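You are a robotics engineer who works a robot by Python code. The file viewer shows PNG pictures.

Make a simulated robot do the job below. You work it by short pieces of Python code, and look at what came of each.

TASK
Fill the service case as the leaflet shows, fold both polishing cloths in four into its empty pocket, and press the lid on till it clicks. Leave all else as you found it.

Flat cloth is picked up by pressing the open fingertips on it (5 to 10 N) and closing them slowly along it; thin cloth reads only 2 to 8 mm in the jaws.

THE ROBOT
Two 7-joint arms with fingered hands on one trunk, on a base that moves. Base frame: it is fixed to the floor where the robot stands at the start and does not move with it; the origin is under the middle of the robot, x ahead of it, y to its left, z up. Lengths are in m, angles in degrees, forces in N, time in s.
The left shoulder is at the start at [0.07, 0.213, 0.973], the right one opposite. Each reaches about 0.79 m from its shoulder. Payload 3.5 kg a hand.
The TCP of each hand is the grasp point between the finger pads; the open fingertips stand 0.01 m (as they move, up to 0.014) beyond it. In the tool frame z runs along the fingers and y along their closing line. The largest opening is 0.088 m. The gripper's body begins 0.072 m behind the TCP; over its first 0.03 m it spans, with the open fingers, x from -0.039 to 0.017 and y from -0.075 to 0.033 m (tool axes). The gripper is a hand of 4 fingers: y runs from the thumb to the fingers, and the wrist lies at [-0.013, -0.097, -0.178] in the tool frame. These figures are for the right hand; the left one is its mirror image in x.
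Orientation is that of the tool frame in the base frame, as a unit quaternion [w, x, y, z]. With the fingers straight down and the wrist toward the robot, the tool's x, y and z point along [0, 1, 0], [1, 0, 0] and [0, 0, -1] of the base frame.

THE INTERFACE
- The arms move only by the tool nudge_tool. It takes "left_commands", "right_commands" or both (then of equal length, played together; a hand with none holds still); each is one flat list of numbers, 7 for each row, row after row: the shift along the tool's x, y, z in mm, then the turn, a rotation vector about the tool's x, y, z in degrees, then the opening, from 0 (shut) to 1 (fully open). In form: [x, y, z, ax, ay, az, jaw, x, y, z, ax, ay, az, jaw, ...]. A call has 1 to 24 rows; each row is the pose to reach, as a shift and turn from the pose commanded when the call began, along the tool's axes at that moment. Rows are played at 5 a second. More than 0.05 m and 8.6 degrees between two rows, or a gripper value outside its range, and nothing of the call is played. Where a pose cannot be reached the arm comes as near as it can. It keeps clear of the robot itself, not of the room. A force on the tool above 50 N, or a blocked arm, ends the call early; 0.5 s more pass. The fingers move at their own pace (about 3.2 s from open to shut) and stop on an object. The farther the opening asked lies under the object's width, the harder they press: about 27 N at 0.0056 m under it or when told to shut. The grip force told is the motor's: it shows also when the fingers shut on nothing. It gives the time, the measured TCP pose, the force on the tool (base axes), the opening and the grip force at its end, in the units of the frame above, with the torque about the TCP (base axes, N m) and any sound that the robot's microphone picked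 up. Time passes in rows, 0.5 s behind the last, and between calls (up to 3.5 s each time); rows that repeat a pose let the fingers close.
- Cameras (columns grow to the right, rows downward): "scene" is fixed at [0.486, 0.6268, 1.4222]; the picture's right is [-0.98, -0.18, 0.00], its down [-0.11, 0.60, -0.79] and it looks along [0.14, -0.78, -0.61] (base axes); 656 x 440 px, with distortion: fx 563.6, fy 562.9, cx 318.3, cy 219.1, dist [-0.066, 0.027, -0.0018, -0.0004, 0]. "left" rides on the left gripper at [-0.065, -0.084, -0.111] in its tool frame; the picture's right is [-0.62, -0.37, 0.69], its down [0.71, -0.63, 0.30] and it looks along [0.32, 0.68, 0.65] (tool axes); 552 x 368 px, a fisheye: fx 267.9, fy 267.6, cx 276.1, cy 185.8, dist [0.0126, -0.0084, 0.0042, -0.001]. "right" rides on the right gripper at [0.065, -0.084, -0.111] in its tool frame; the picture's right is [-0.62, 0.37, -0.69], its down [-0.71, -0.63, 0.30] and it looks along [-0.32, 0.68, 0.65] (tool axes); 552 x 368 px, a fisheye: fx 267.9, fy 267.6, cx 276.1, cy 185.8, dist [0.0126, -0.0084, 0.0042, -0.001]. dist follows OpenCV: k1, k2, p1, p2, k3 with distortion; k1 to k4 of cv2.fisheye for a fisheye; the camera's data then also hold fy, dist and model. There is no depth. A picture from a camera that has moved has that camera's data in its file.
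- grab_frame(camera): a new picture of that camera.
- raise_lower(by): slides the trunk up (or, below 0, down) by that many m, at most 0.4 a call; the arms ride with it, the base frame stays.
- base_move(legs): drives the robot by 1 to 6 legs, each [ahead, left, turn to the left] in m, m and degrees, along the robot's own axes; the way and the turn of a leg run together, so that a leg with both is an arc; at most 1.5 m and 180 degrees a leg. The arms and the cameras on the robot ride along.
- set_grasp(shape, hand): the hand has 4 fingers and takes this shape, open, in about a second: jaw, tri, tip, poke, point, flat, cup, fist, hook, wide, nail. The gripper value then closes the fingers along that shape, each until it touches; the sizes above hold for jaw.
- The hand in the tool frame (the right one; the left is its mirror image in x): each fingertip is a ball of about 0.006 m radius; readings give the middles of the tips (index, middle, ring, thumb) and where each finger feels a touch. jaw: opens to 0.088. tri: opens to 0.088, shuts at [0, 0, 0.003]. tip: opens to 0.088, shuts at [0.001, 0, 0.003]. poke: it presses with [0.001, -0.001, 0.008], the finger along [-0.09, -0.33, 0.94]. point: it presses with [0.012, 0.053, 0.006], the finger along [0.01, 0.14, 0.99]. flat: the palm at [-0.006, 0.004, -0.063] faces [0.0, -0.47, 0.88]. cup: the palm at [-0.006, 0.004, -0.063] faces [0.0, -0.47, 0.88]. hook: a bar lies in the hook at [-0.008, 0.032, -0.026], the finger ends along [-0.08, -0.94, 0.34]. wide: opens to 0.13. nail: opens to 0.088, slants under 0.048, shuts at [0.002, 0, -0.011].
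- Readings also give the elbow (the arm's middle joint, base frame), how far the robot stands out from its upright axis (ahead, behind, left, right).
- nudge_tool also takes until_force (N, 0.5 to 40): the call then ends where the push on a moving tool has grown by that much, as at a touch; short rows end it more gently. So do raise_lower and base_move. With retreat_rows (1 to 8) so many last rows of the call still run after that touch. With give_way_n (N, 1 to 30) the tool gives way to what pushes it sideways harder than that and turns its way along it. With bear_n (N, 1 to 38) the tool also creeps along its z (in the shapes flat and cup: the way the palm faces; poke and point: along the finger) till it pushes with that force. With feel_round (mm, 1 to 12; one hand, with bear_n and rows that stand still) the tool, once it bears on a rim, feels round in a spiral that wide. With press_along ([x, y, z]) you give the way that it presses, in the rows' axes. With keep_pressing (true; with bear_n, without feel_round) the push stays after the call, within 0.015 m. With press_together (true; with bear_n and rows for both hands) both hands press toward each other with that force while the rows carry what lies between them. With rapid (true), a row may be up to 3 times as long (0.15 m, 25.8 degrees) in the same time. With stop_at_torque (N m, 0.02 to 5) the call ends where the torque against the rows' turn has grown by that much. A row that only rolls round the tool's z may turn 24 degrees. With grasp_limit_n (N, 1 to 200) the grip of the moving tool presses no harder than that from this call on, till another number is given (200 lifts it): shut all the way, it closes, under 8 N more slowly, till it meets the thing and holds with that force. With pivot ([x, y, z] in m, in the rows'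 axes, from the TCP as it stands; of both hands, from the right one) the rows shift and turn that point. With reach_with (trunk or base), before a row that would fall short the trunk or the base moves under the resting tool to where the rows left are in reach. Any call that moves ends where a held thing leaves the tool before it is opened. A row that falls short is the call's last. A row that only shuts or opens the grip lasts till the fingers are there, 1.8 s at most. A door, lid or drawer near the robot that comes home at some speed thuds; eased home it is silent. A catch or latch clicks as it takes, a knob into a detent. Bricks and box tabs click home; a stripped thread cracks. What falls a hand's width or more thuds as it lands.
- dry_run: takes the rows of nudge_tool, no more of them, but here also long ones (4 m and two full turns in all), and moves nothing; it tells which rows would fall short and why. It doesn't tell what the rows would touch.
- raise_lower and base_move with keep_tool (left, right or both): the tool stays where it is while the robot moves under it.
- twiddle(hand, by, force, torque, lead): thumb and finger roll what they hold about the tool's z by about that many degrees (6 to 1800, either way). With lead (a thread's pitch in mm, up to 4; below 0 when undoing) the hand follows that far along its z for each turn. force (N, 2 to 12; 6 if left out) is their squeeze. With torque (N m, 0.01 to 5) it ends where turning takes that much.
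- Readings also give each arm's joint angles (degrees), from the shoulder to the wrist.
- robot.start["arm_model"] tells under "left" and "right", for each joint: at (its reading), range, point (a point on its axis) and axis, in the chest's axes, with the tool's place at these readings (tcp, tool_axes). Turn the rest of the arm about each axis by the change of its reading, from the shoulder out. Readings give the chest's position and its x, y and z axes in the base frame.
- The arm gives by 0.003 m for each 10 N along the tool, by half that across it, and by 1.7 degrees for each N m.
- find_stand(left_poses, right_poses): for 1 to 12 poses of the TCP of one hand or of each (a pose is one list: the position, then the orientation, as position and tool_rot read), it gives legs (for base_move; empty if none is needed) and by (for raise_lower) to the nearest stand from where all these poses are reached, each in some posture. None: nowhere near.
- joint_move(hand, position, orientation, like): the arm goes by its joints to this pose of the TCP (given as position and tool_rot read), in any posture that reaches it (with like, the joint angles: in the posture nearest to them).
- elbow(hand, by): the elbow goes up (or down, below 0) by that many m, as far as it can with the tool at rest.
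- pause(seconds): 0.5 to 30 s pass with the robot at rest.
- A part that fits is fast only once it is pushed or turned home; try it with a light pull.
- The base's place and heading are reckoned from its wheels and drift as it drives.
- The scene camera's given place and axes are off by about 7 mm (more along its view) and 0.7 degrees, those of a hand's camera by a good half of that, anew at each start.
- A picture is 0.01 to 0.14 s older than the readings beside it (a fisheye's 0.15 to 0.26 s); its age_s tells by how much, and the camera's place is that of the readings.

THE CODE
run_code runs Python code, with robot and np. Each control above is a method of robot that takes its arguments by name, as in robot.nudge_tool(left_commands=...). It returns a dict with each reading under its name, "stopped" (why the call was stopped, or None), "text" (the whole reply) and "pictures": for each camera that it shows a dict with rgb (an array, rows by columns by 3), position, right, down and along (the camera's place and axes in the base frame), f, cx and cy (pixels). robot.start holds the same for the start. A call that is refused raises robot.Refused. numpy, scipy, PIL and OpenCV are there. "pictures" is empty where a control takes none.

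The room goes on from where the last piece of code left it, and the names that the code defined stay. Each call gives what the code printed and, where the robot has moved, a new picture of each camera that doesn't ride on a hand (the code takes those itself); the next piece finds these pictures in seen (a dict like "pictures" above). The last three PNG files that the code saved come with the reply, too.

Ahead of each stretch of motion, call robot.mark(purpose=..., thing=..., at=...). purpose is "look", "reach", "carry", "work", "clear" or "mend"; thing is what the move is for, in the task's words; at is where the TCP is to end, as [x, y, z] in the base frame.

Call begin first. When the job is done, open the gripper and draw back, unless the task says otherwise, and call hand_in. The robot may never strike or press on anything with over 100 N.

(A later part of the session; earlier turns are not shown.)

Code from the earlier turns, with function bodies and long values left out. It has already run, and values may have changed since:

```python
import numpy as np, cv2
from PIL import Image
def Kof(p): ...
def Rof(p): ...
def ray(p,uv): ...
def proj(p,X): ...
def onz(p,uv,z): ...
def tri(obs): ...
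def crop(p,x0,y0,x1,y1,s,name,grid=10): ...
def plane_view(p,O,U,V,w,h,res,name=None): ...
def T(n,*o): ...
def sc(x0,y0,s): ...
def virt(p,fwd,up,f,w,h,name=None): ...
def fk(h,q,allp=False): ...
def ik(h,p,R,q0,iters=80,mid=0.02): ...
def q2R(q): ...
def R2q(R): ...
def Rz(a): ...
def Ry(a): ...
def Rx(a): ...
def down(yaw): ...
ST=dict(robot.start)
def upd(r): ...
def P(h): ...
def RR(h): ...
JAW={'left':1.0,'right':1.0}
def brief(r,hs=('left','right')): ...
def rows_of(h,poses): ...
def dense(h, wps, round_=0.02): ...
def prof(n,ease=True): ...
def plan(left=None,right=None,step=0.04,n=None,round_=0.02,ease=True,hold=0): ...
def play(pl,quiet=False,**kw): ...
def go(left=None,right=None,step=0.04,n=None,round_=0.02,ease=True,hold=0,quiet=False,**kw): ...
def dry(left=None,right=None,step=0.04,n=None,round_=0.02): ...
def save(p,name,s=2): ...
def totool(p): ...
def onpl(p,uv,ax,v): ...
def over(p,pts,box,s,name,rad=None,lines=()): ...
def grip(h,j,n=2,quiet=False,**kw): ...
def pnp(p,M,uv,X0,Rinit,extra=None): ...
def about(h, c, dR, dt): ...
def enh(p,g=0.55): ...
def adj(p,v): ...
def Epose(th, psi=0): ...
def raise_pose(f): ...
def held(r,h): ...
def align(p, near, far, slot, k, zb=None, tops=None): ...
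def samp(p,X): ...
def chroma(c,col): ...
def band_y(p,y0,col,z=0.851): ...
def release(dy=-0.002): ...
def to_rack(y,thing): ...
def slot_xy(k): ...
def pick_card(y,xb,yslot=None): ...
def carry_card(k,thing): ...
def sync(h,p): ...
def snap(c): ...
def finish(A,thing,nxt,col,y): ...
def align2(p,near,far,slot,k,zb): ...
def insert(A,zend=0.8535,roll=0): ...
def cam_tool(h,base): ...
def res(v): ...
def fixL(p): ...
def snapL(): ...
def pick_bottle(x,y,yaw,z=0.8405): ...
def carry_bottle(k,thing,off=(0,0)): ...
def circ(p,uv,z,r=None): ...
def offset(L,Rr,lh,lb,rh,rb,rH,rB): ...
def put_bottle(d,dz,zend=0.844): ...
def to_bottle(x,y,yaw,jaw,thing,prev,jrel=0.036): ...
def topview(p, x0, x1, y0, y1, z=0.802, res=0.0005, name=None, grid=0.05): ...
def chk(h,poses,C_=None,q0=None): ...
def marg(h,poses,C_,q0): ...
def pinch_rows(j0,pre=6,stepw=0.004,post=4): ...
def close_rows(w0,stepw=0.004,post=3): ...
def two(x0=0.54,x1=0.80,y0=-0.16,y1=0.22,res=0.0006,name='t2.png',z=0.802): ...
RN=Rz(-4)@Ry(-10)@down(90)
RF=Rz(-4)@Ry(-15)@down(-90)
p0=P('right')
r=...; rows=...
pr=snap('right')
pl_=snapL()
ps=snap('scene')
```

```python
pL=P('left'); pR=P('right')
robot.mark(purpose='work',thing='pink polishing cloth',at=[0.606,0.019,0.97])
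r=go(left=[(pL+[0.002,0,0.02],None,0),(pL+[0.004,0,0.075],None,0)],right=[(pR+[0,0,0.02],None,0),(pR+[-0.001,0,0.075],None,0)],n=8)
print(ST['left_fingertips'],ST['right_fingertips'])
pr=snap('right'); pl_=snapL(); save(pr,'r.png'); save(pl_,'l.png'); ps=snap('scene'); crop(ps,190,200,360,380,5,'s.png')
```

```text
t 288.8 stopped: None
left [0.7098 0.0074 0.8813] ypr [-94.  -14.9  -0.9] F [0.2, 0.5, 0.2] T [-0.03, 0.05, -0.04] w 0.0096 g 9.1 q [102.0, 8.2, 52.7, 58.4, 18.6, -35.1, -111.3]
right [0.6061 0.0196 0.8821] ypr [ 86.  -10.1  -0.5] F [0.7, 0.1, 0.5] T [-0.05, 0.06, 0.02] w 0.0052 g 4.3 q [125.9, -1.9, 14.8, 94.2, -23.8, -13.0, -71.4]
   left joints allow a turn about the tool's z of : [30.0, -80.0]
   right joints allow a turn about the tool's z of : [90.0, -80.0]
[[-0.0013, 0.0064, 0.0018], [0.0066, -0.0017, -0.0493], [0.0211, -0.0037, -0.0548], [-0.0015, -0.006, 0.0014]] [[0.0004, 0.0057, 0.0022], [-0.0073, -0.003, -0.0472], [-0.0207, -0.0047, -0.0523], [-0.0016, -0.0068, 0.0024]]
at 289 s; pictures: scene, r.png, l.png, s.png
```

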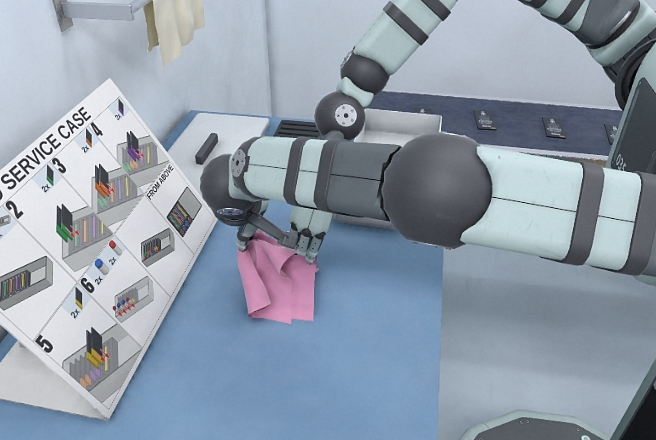

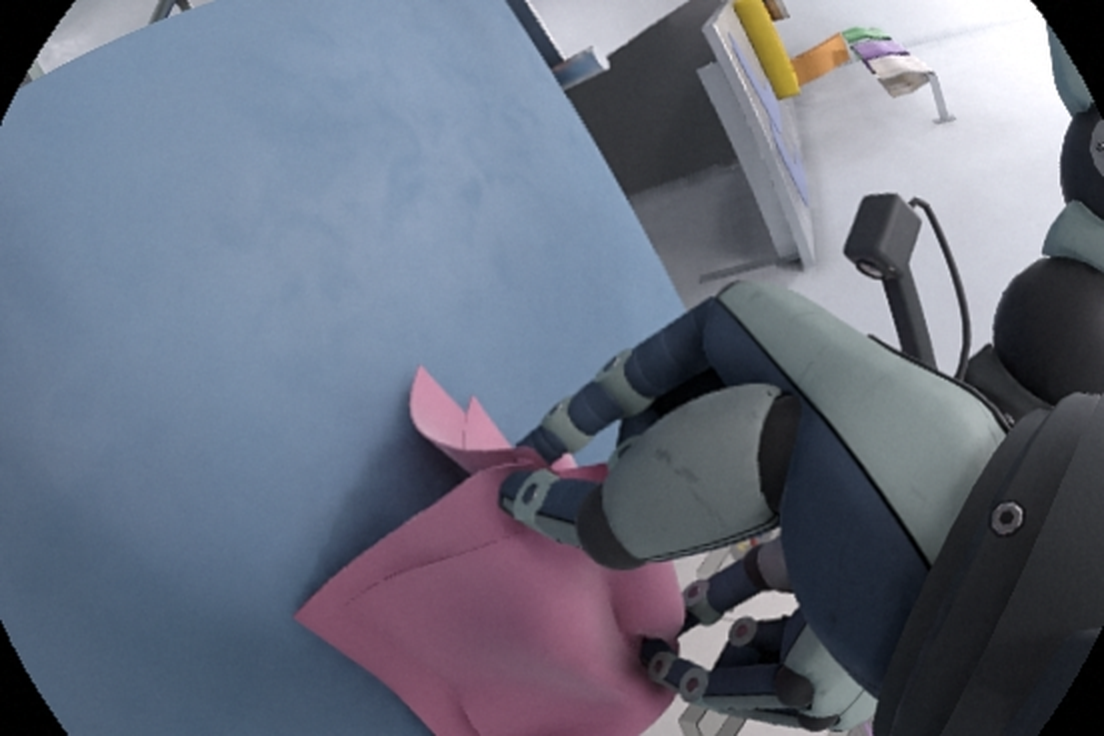

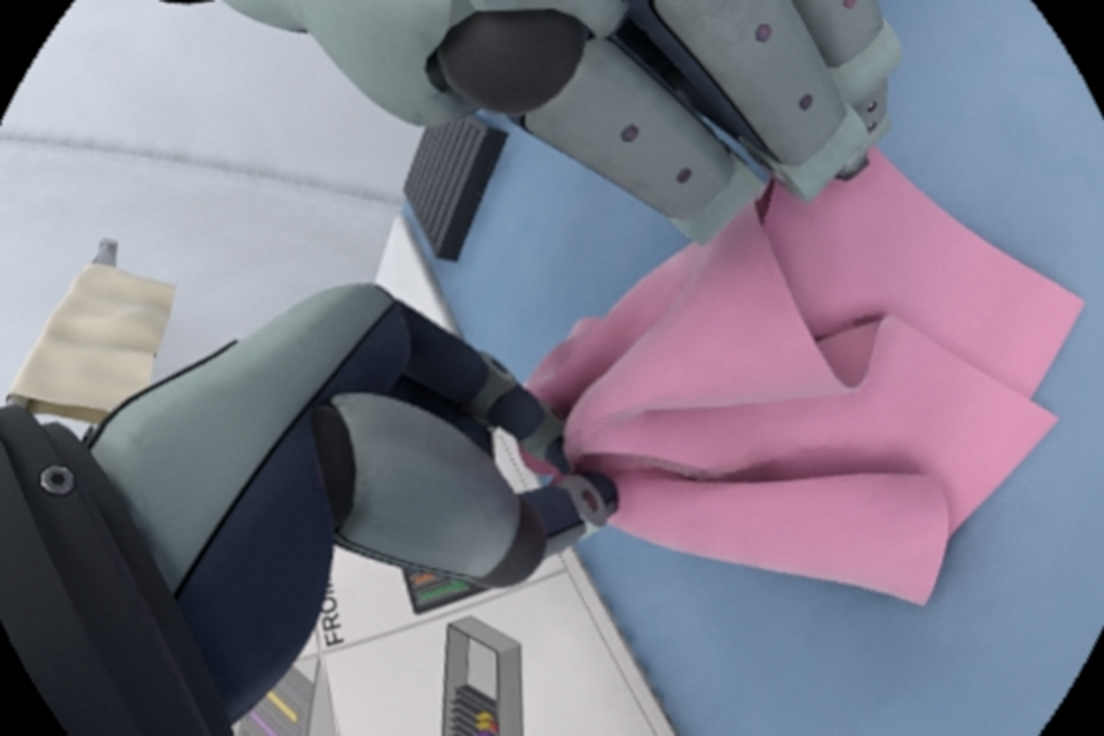

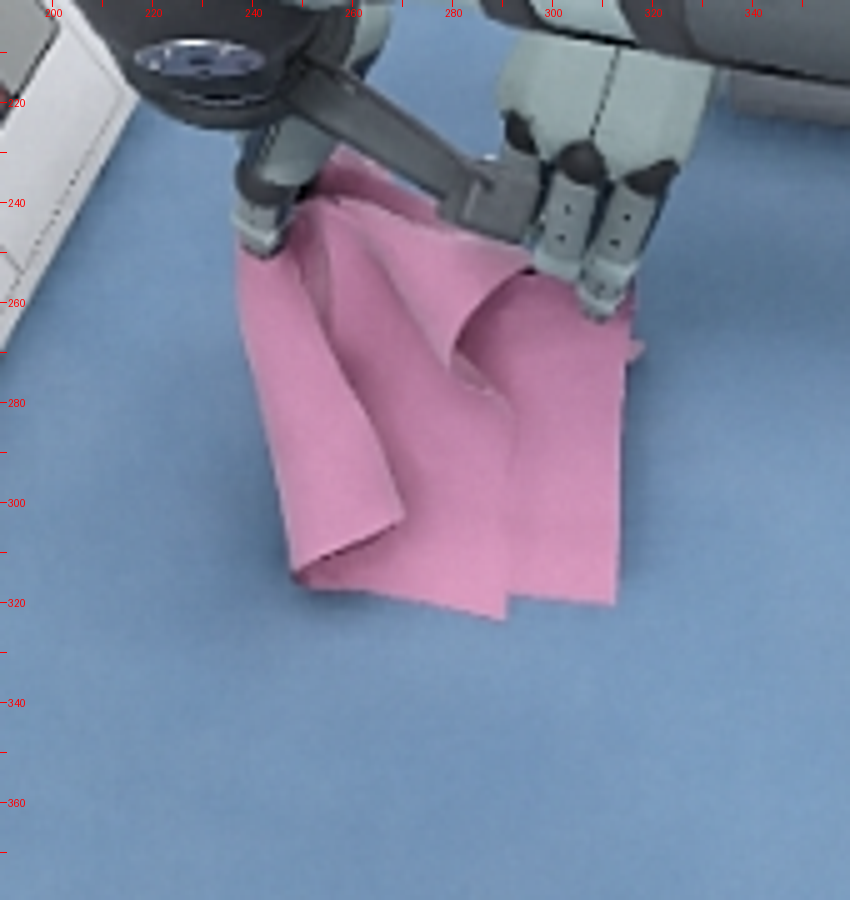

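```python
pL=P('left'); pR=P('right')
r=go(left=[(pL+[0.001,0,0.075],None,0)],right=[(pR+[-0.001,0,0.075],None,0)],n=6)
print(ST['left_fingertips'],ST['right_fingertips'])
pr=snap('right'); pl_=snapL(); save(pr,'r.png'); save(pl_,'l.png'); ps=snap('scene'); crop(ps,190,170,360,350,5,'s.png')
```

```text
t 290.5 stopped: None
left [0.7109 0.0074 0.9556] ypr [-94.  -14.9  -0.9] F [0.0, 0.5, 0.1] T [-0.04, 0.04, -0.02] w 0.0096 g 8.7 q [110.6, 8.6, 53.2, 59.9, 21.2, -40.5, -107.4]
right [0.6046 0.0197 0.9567] ypr [ 86.2 -10.1  -0.6] F [0.8, -0.2, 0.6] T [-0.03, 0.06, 0.02] w 0.0052 g 3.7 q [136.3, -0.3, 16.5, 96.1, -23.9, -20.4, -66.5]
   left joints allow a turn about the tool's z of : [30.0, -80.0]
   right joints allow a turn about the tool's z of : [70.0, -80.0]
[[-0.0013, 0.0064, 0.0018], [0.0066, -0.0017, -0.0493], [0.0211, -0.0037, -0.0548], [-0.0015, -0.006, 0.0014]] [[0.0004, 0.0057, 0.0022], [-0.0073, -0.003, -0.0472], [-0.0207, -0.0047, -0.0523], [-0.0016, -0.0068, 0.0024]]
at 291 s; pictures: scene, r.png, l.png, s.png
```

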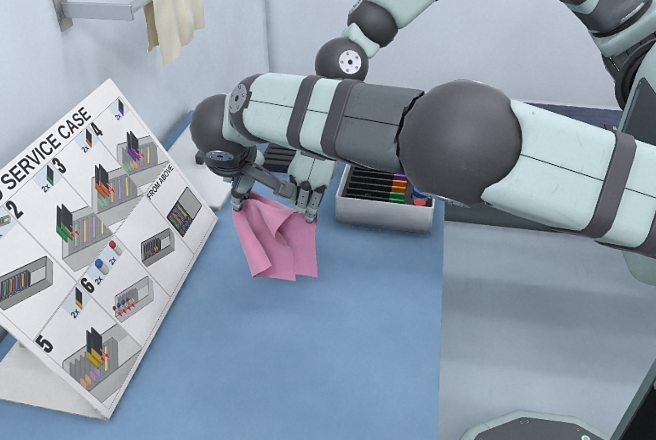

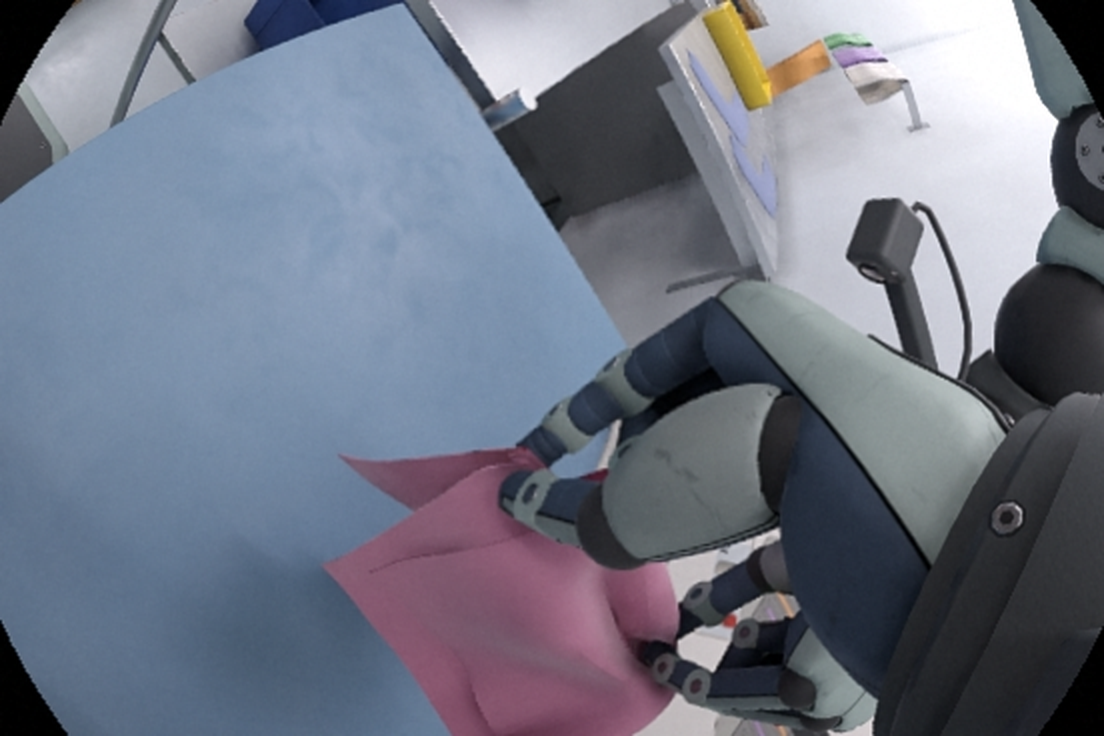

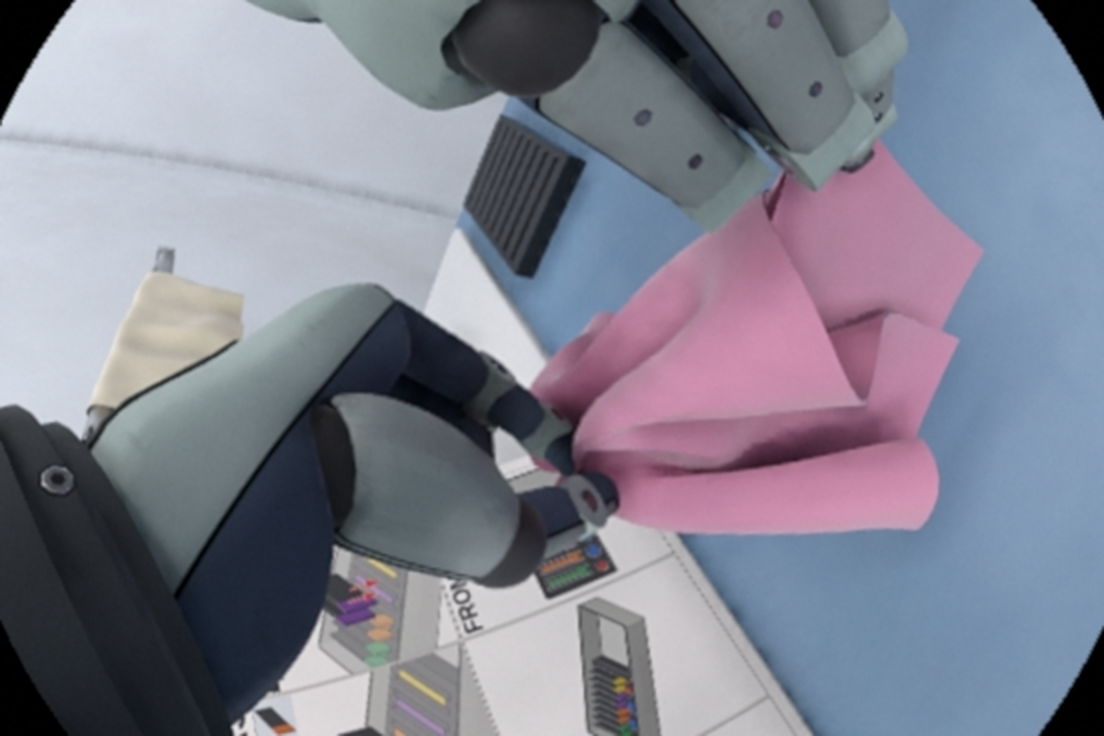

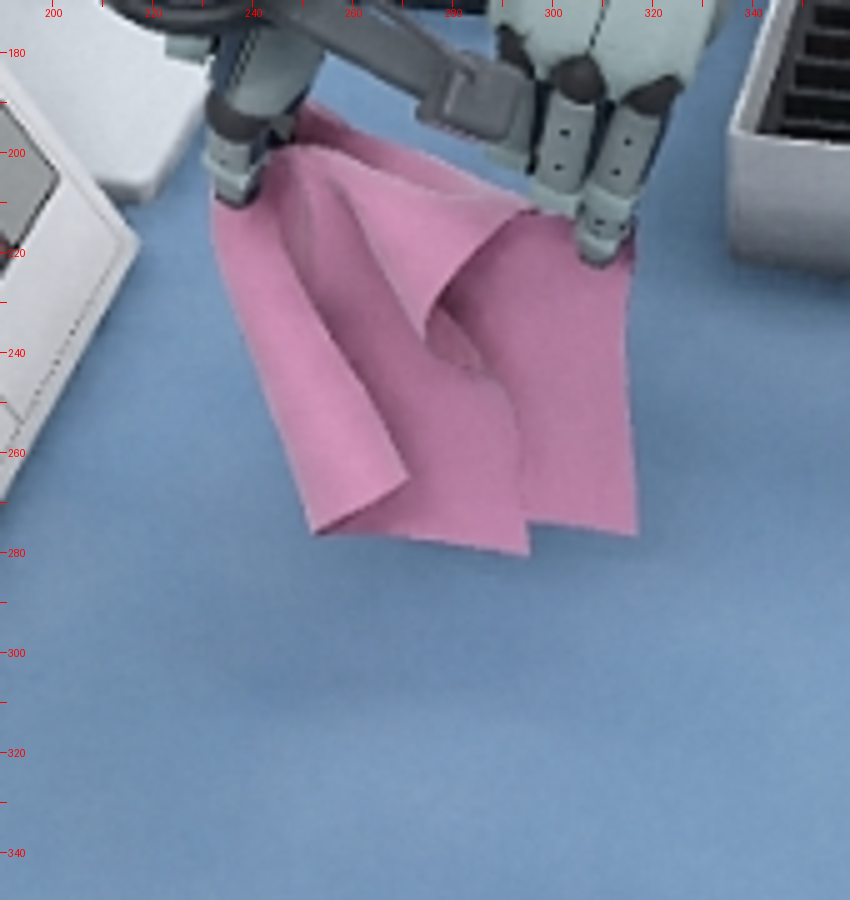

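```python
pL=P('left'); pR=P('right')
robot.mark(purpose='work',thing='pink polishing cloth',at=[0.575,-0.03,0.822])
path=[(-0.025,0.06,0.93),(-0.03,0.055,0.898),(-0.03,0.005,0.875),(-0.03,-0.03,0.845),(-0.03,-0.05,0.824)]
r=go(left=[([pL[0]+dx,pL[1]+dy,z],None,0) for dx,dy,z in path],right=[([pR[0]+dx,pR[1]+dy,z],None,0) for dx,dy,z in path],n=20,round_=0.015)
pr=snap('right'); pl_=snapL(); save(pr,'r.png'); save(pl_,'l.png'); ps=snap('scene'); crop(ps,210,190,380,370,5,'s.png')
```

```text
t 295.5 stopped: None
left [ 0.6799 -0.043   0.8242] ypr [-94.2 -15.   -0.9] F [0.1, 0.5, 0.3] T [-0.03, 0.03, -0.02] w 0.0096 g 8.9 q [96.1, 3.2, 52.6, 60.4, 16.1, -25.7, -109.2]
right [ 0.5748 -0.0304  0.8241] ypr [ 85.9 -10.2  -0.4] F [0.7, 0.1, 0.8] T [-0.05, 0.07, 0.03] w 0.0052 g 4.2 q [120.8, 1.6, 7.9, 101.7, -28.5, -4.7, -81.5]
   left joints allow a turn about the tool's z of : [30.0, -80.0]
   right joints allow a turn about the tool's z of : [160.0, -80.0]
at 295 s; pictures: scene, r.png, l.png, s.png
```

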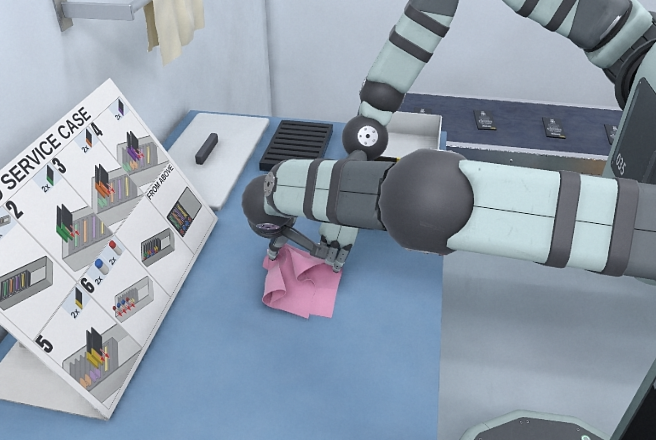

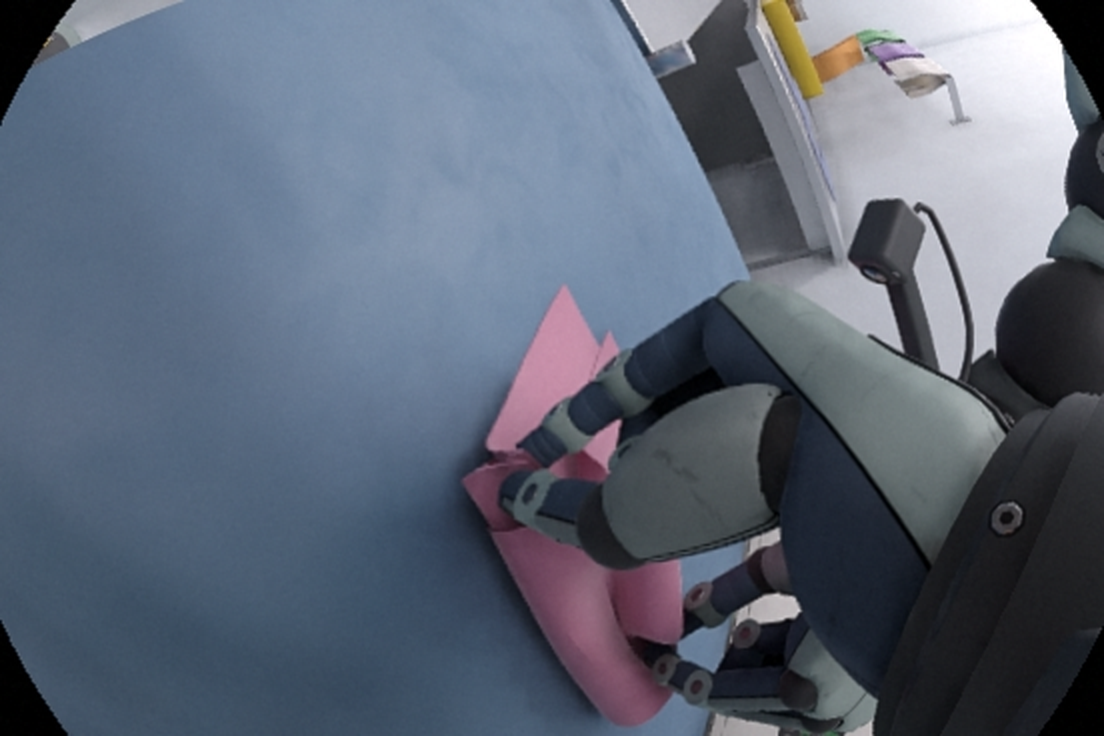

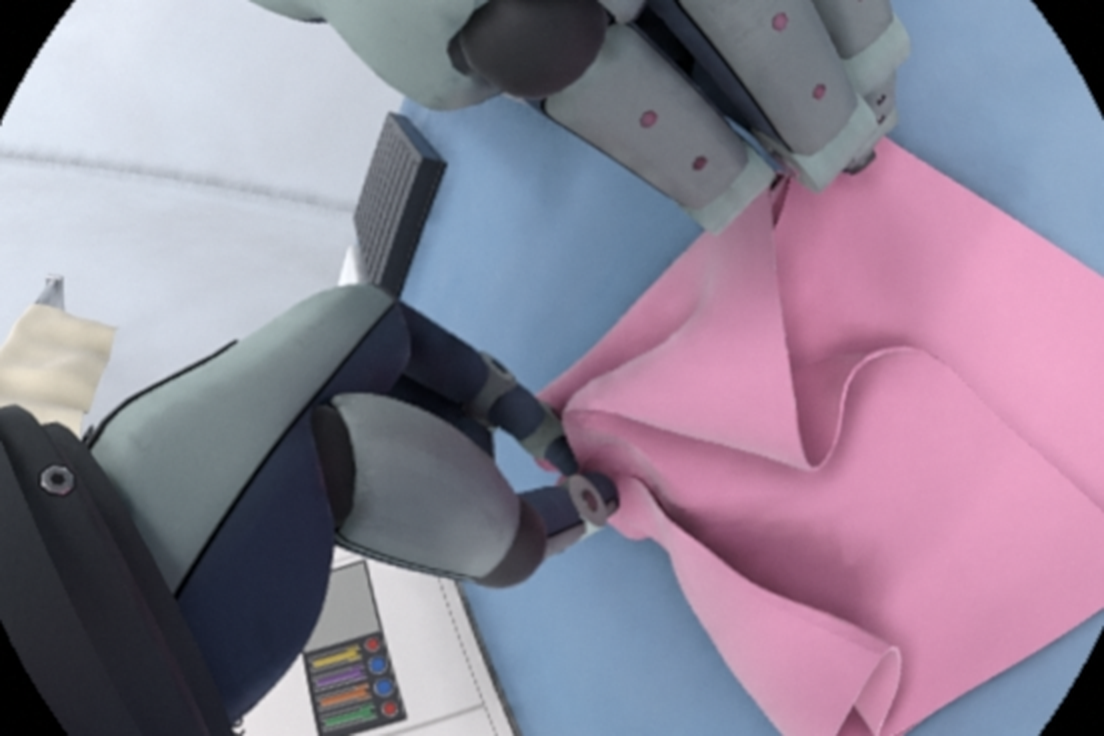

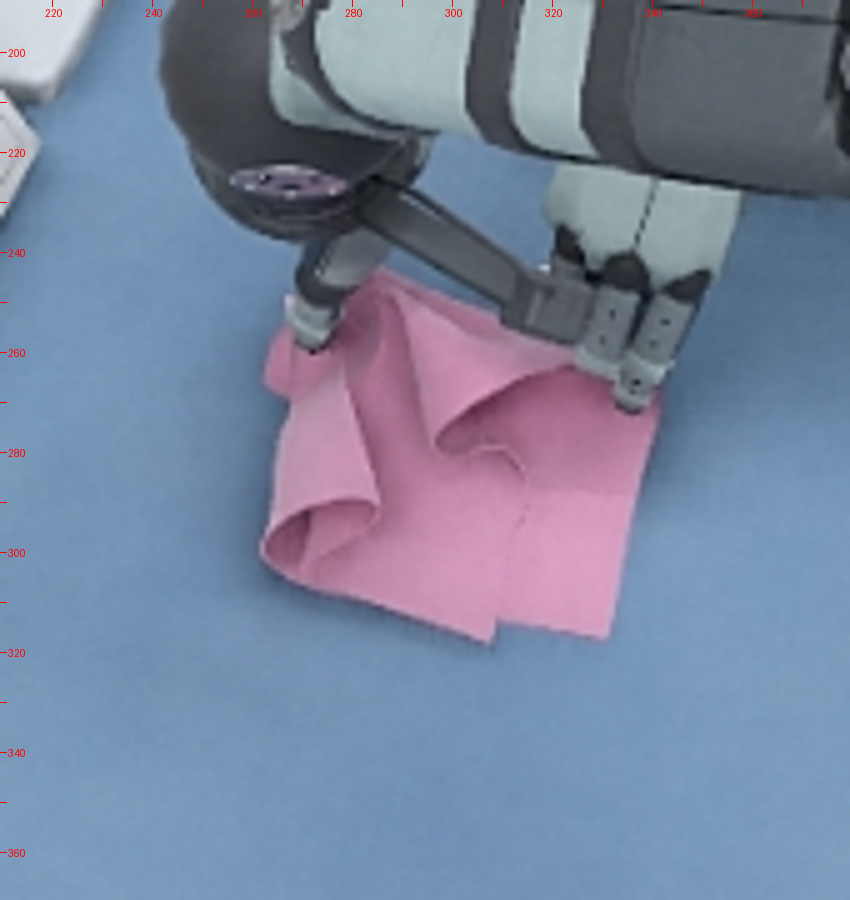

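```python
pL=P('left'); pR=P('right')
robot.mark(purpose='clear',thing='pink polishing cloth',at=[0.575,-0.04,0.90])
plL=[(pL,RR('left'),0.36)]*6+[(pL+np.array([0.001,-0.001,0.005])*k,RR('left'),0.36) for k in (1,2.5,5)]+[(pL+np.array([0.005+0.002*k,-0.005+0.004*k,0.025+0.015*k]),RR('left'),0.36) for k in (1,2,3,3.5)]
plR=[(pR,RR('right'),0.36)]*6+[(pR+np.array([-0.001,-0.001,0.005])*k,RR('right'),0.36) for k in (1,2.5,5)]+[(pR+np.array([-0.005-0.002*k,-0.005-0.002*k,0.025+0.015*k]),RR('right'),0.36) for k in (1,2,3,3.5)]
r=play({'left':plL,'right':plR})
pr=snap('right'); pl_=snapL(); save(pr,'r.png'); save(pl_,'l.png'); ps=snap('scene'); crop(ps,210,190,380,370,5,'s.png')
```

```text
t 299.9 stopped: None
left [ 0.6923 -0.0333  0.9015] ypr [-94.2 -15.   -0.9] F [0.2, 0.5, 0.1] T [-0.04, 0.02, -0.02] w 0.0292 g 0.0 q [104.4, 5.5, 56.3, 61.8, 22.0, -31.5, -108.3]
right [ 0.562  -0.0421  0.9014] ypr [ 86.  -10.1  -0.5] F [0.2, -0.1, 0.6] T [-0.02, 0.02, 0.0] w 0.0326 g 0.0 q [135.3, 4.6, 8.1, 110.1, -27.6, -10.7, -79.1]
   left joints allow a turn about the tool's z of : [30.0, -90.0]
   right joints allow a turn about the tool's z of : [70.0, -100.0]
at 300 s; pictures: scene, r.png, l.png, s.png
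```

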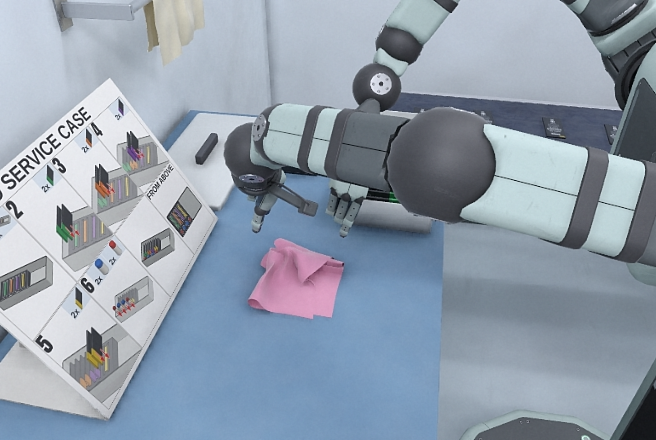

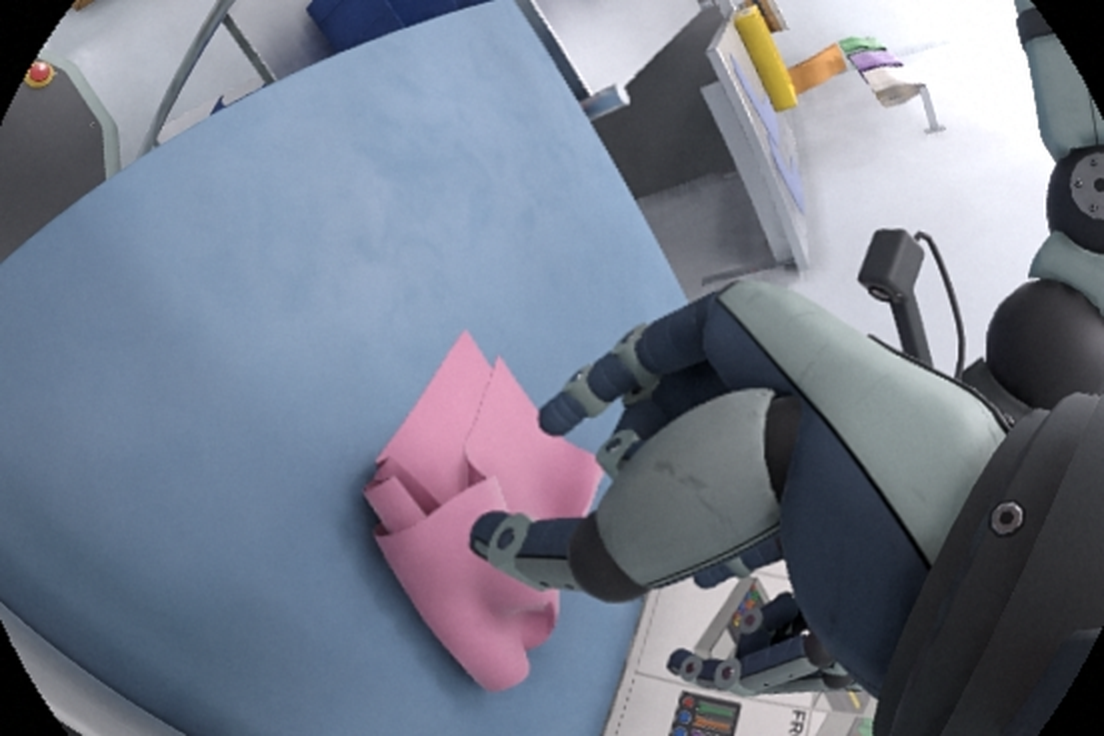

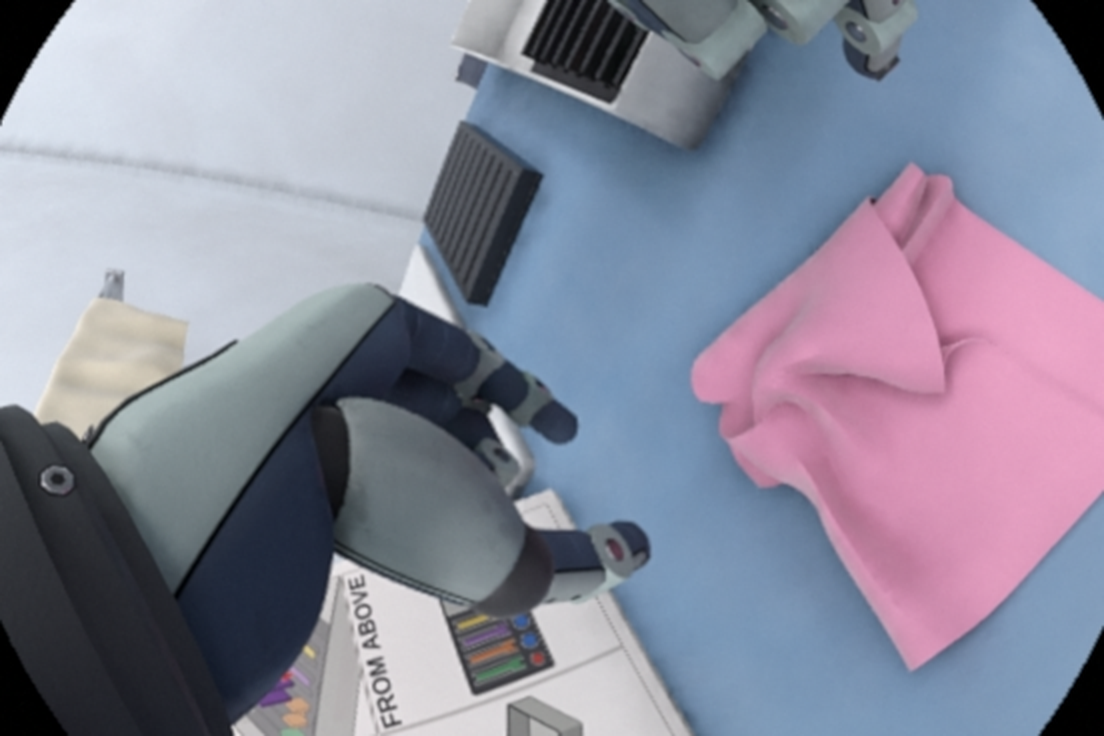

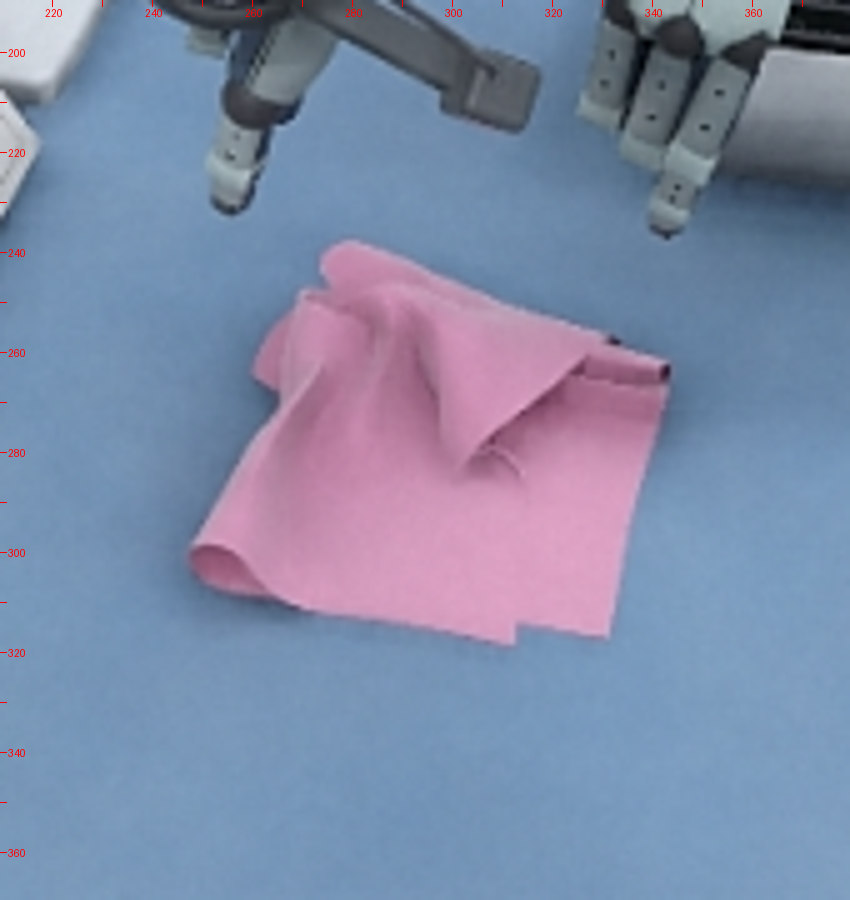

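```python
a=topview(ps,0.54,0.76,-0.10,0.12,res=0.0004,grid=0.02); b=topview(pl_,0.54,0.76,-0.10,0.12,res=0.0004,grid=0.02); c=topview(pr,0.54,0.76,-0.10,0.12,res=0.0004,grid=0.02)
im=Image.new('RGB',(a.width*3,a.height)); im.paste(a,(0,0)); im.paste(b,(a.width,0)); im.paste(c,(2*a.width,0)); im.save('t2.png')
crop(pr,170,155,310,355,5,'r.png'); crop(pl_,330,70,552,345,4,'l.png')
```

```text
at 300 s; pictures: t2.png, r.png, l.png
```

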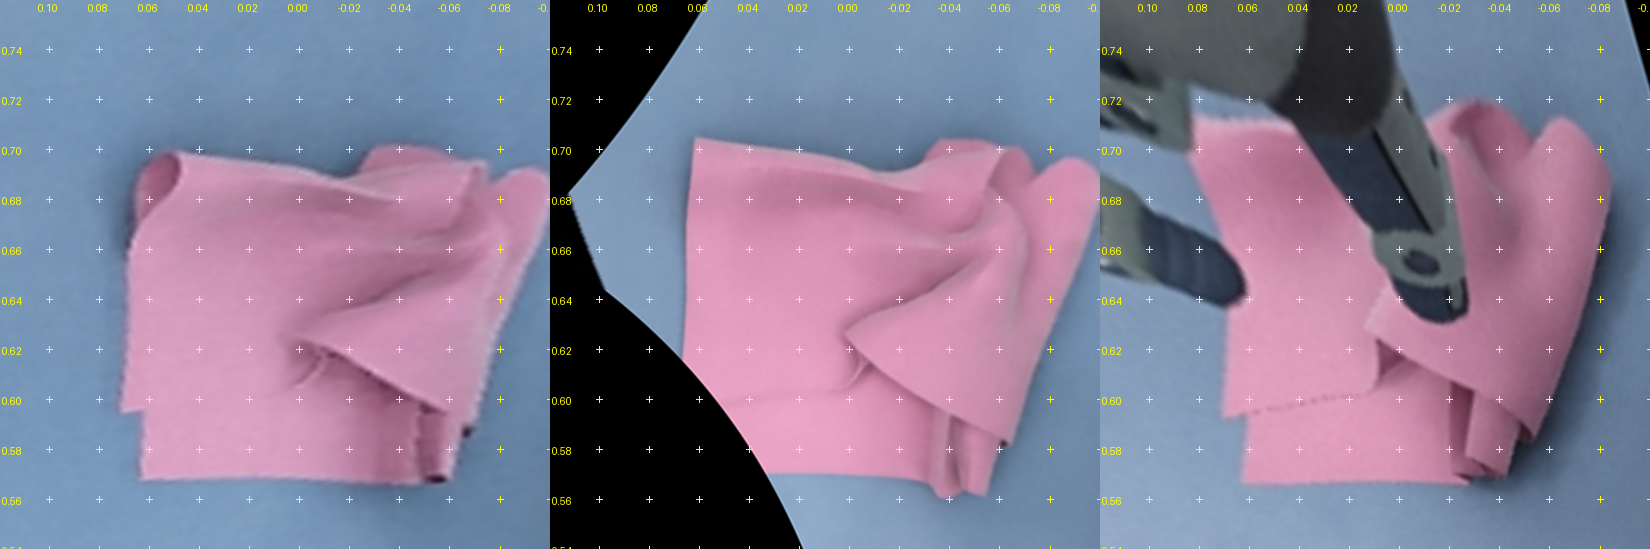

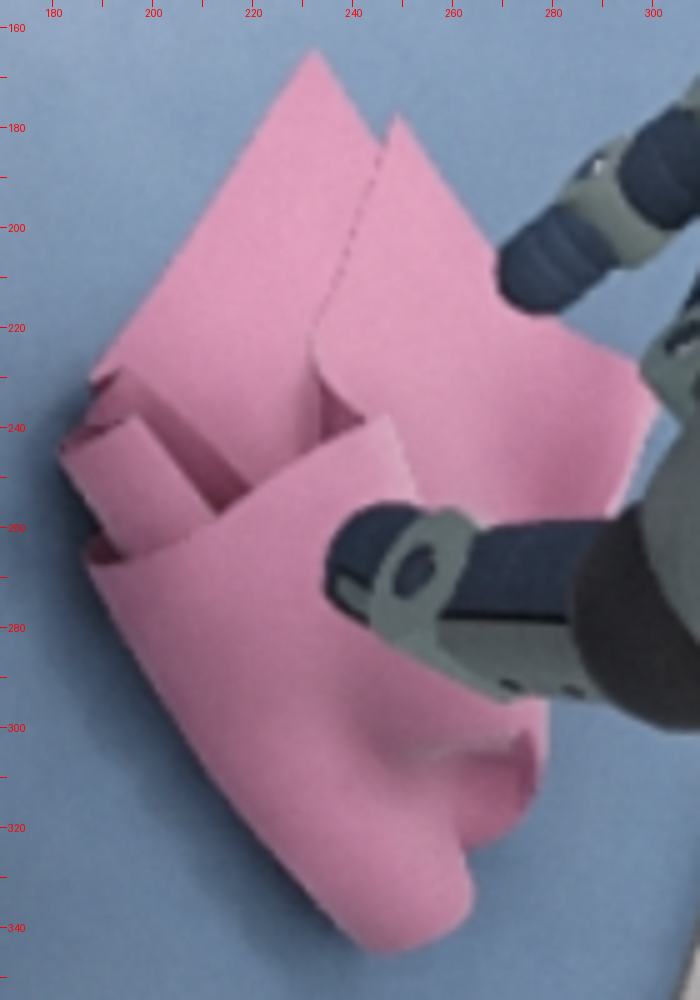

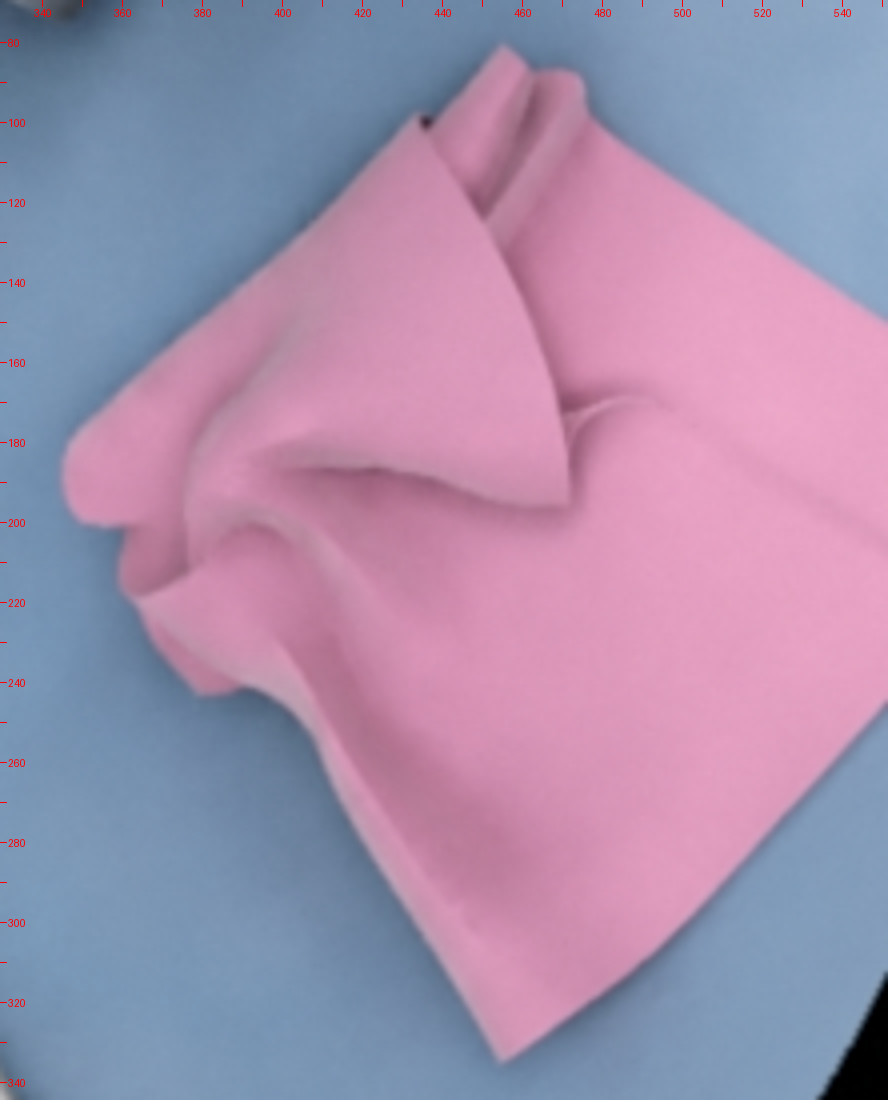

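```python
robot.mark(purpose='mend',thing='pink polishing cloth',at=[0.585,0.048,0.815])
pL=P('left')
r=go(right=[((0.60,0.03,0.87),down(88),0.1),((0.613,0.05,0.84),down(90),0.1),((0.613,0.05,0.82),down(90),0.1)],left=[((0.70,0.0,0.93),None,None),((0.71,0.03,0.95),None,None)],step=0.03)
r=go(right=[((0.613,0.05,0.808),down(90),0.1)],n=8,ease=False,until_force=0.8)
print(ST['right_fingertips'])
pr=snap('right'); pl_=snapL(); save(pr,'r.png'); save(pl_,'l.png')
```

```text
t 302.2 stopped: None
left [0.7092 0.03   0.9494] ypr [-94.1 -14.9  -1. ] F [0.3, 0.6, 0.1] T [-0.04, 0.04, -0.04] w 0.0292 g 0.1 q [110.6, 12.4, 53.8, 62.8, 22.2, -39.7, -110.1]
right [0.6141 0.0509 0.8203] ypr [89.9  0.1 -0.2] F [0.2, 0.0, 1.0] T [-0.06, 0.0, 0.01] w 0.0089 g 0.1 q [109.2, -5.2, 16.5, 72.6, -25.4, -27.7, -66.5]
   left joints allow a turn about the tool's z of : [40.0, -90.0]
   right joints allow a turn about the tool's z of : [100.0, -10.0]
t 304.3 stopped: stopped in row 8 (right hand): the force on the tool changed by as much as was asked; the commanded pose now lies on the row's line, as far along as the tool got
right [0.6135 0.0503 0.8121] ypr [89.9 -0.2  0.2] F [0.0, -0.3, 1.3] T [-0.05, -0.01, 0.0] w 0.0089 g 0.1 q [108.0, -5.2, 16.2, 72.2, -25.7, -26.9, -67.1]
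   right joints allow a turn about the tool's z of : [100.0, -20.0]
   stopped in row 8 (right hand) : the force on the tool changed by as much as was asked; the commanded pose now lies on the row's line, as far along as the tool got
[[0.0011, 0.0101, 0.0033], [-0.0069, -0.0024, -0.0391], [-0.0214, -0.006, -0.0469], [-0.0006, -0.0112, 0.0029]]
at 304 s; pictures: scene, r.png, l.png
```

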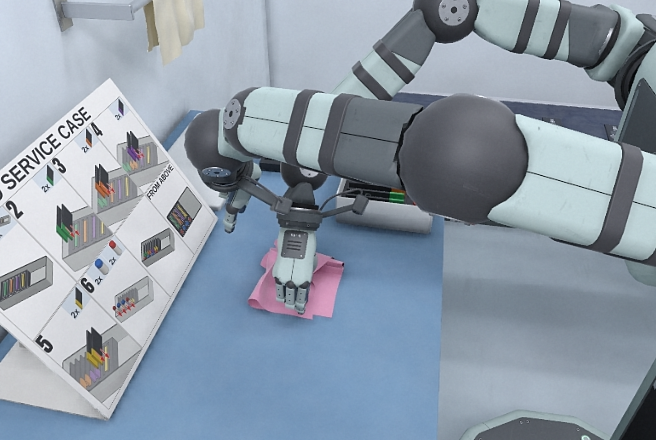

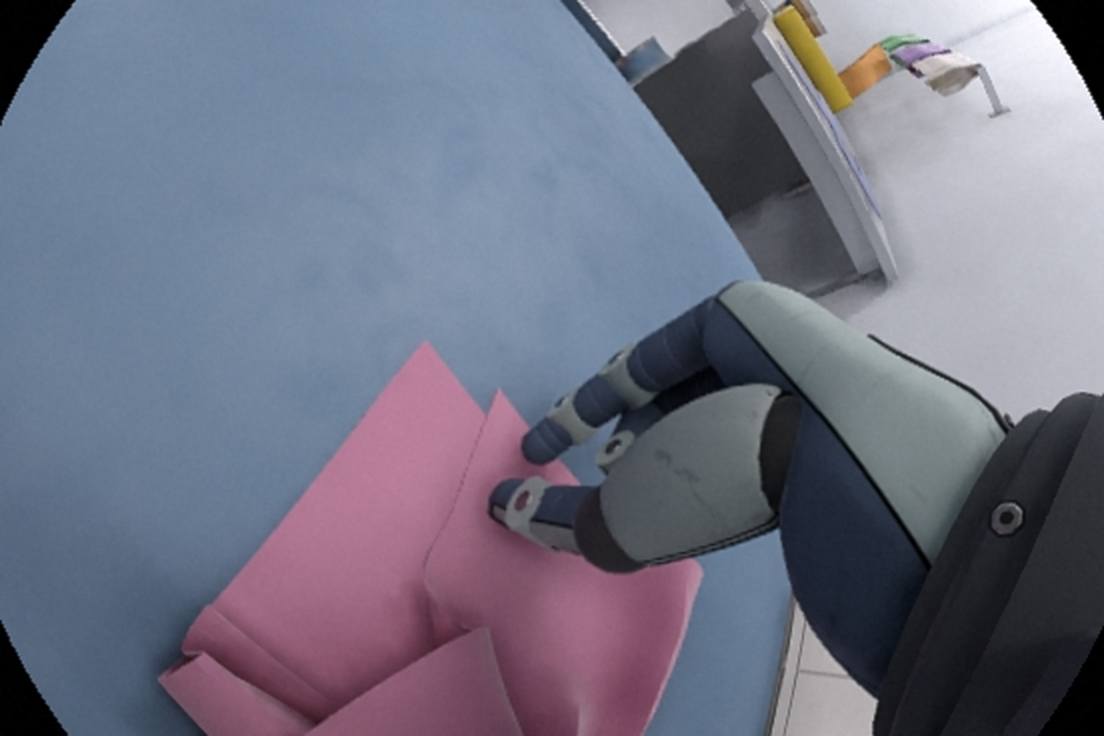

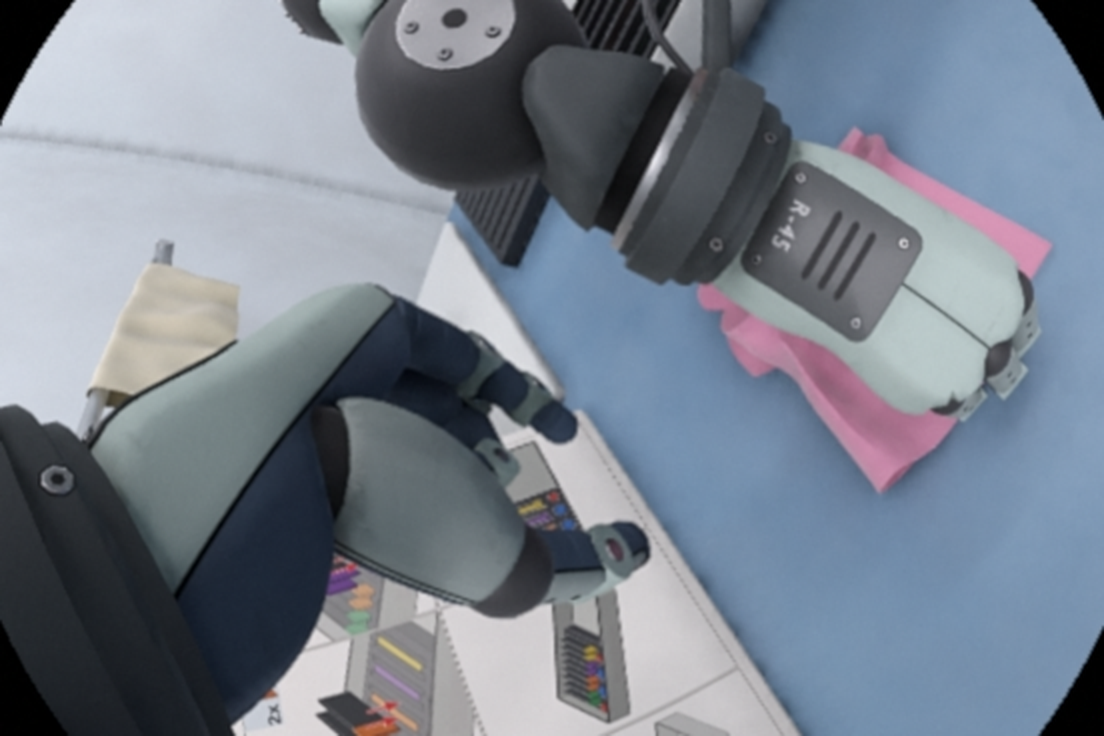

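```python
j=JAW['right']
rows=[0,0,0,0,0,0,j]
for k in range(1,6): rows+=[16*k/5,-3*k/5,0,0,0,0,j]
r=upd(robot.nudge_tool(right_commands=rows,bear_n=1.2)); brief(r,('right',))
pr=snap('right'); save(pr,'r.png'); topview(pr,0.53,0.76,-0.10,0.12,res=0.0004,grid=0.02,name='t.png')
```

```text
t 305.8 stopped: None
right [0.5983 0.0471 0.8122] ypr [89.9 -0.2  0.2] F [0.2, -0.1, 1.1] T [-0.04, -0.01, 0.01] w 0.0092 g 0.0 q [110.4, -5.1, 15.6, 77.8, -25.9, -23.5, -68.1]
   right joints allow a turn about the tool's z of : [100.0, -20.0]
at 306 s; pictures: scene, r.png, t.png
```

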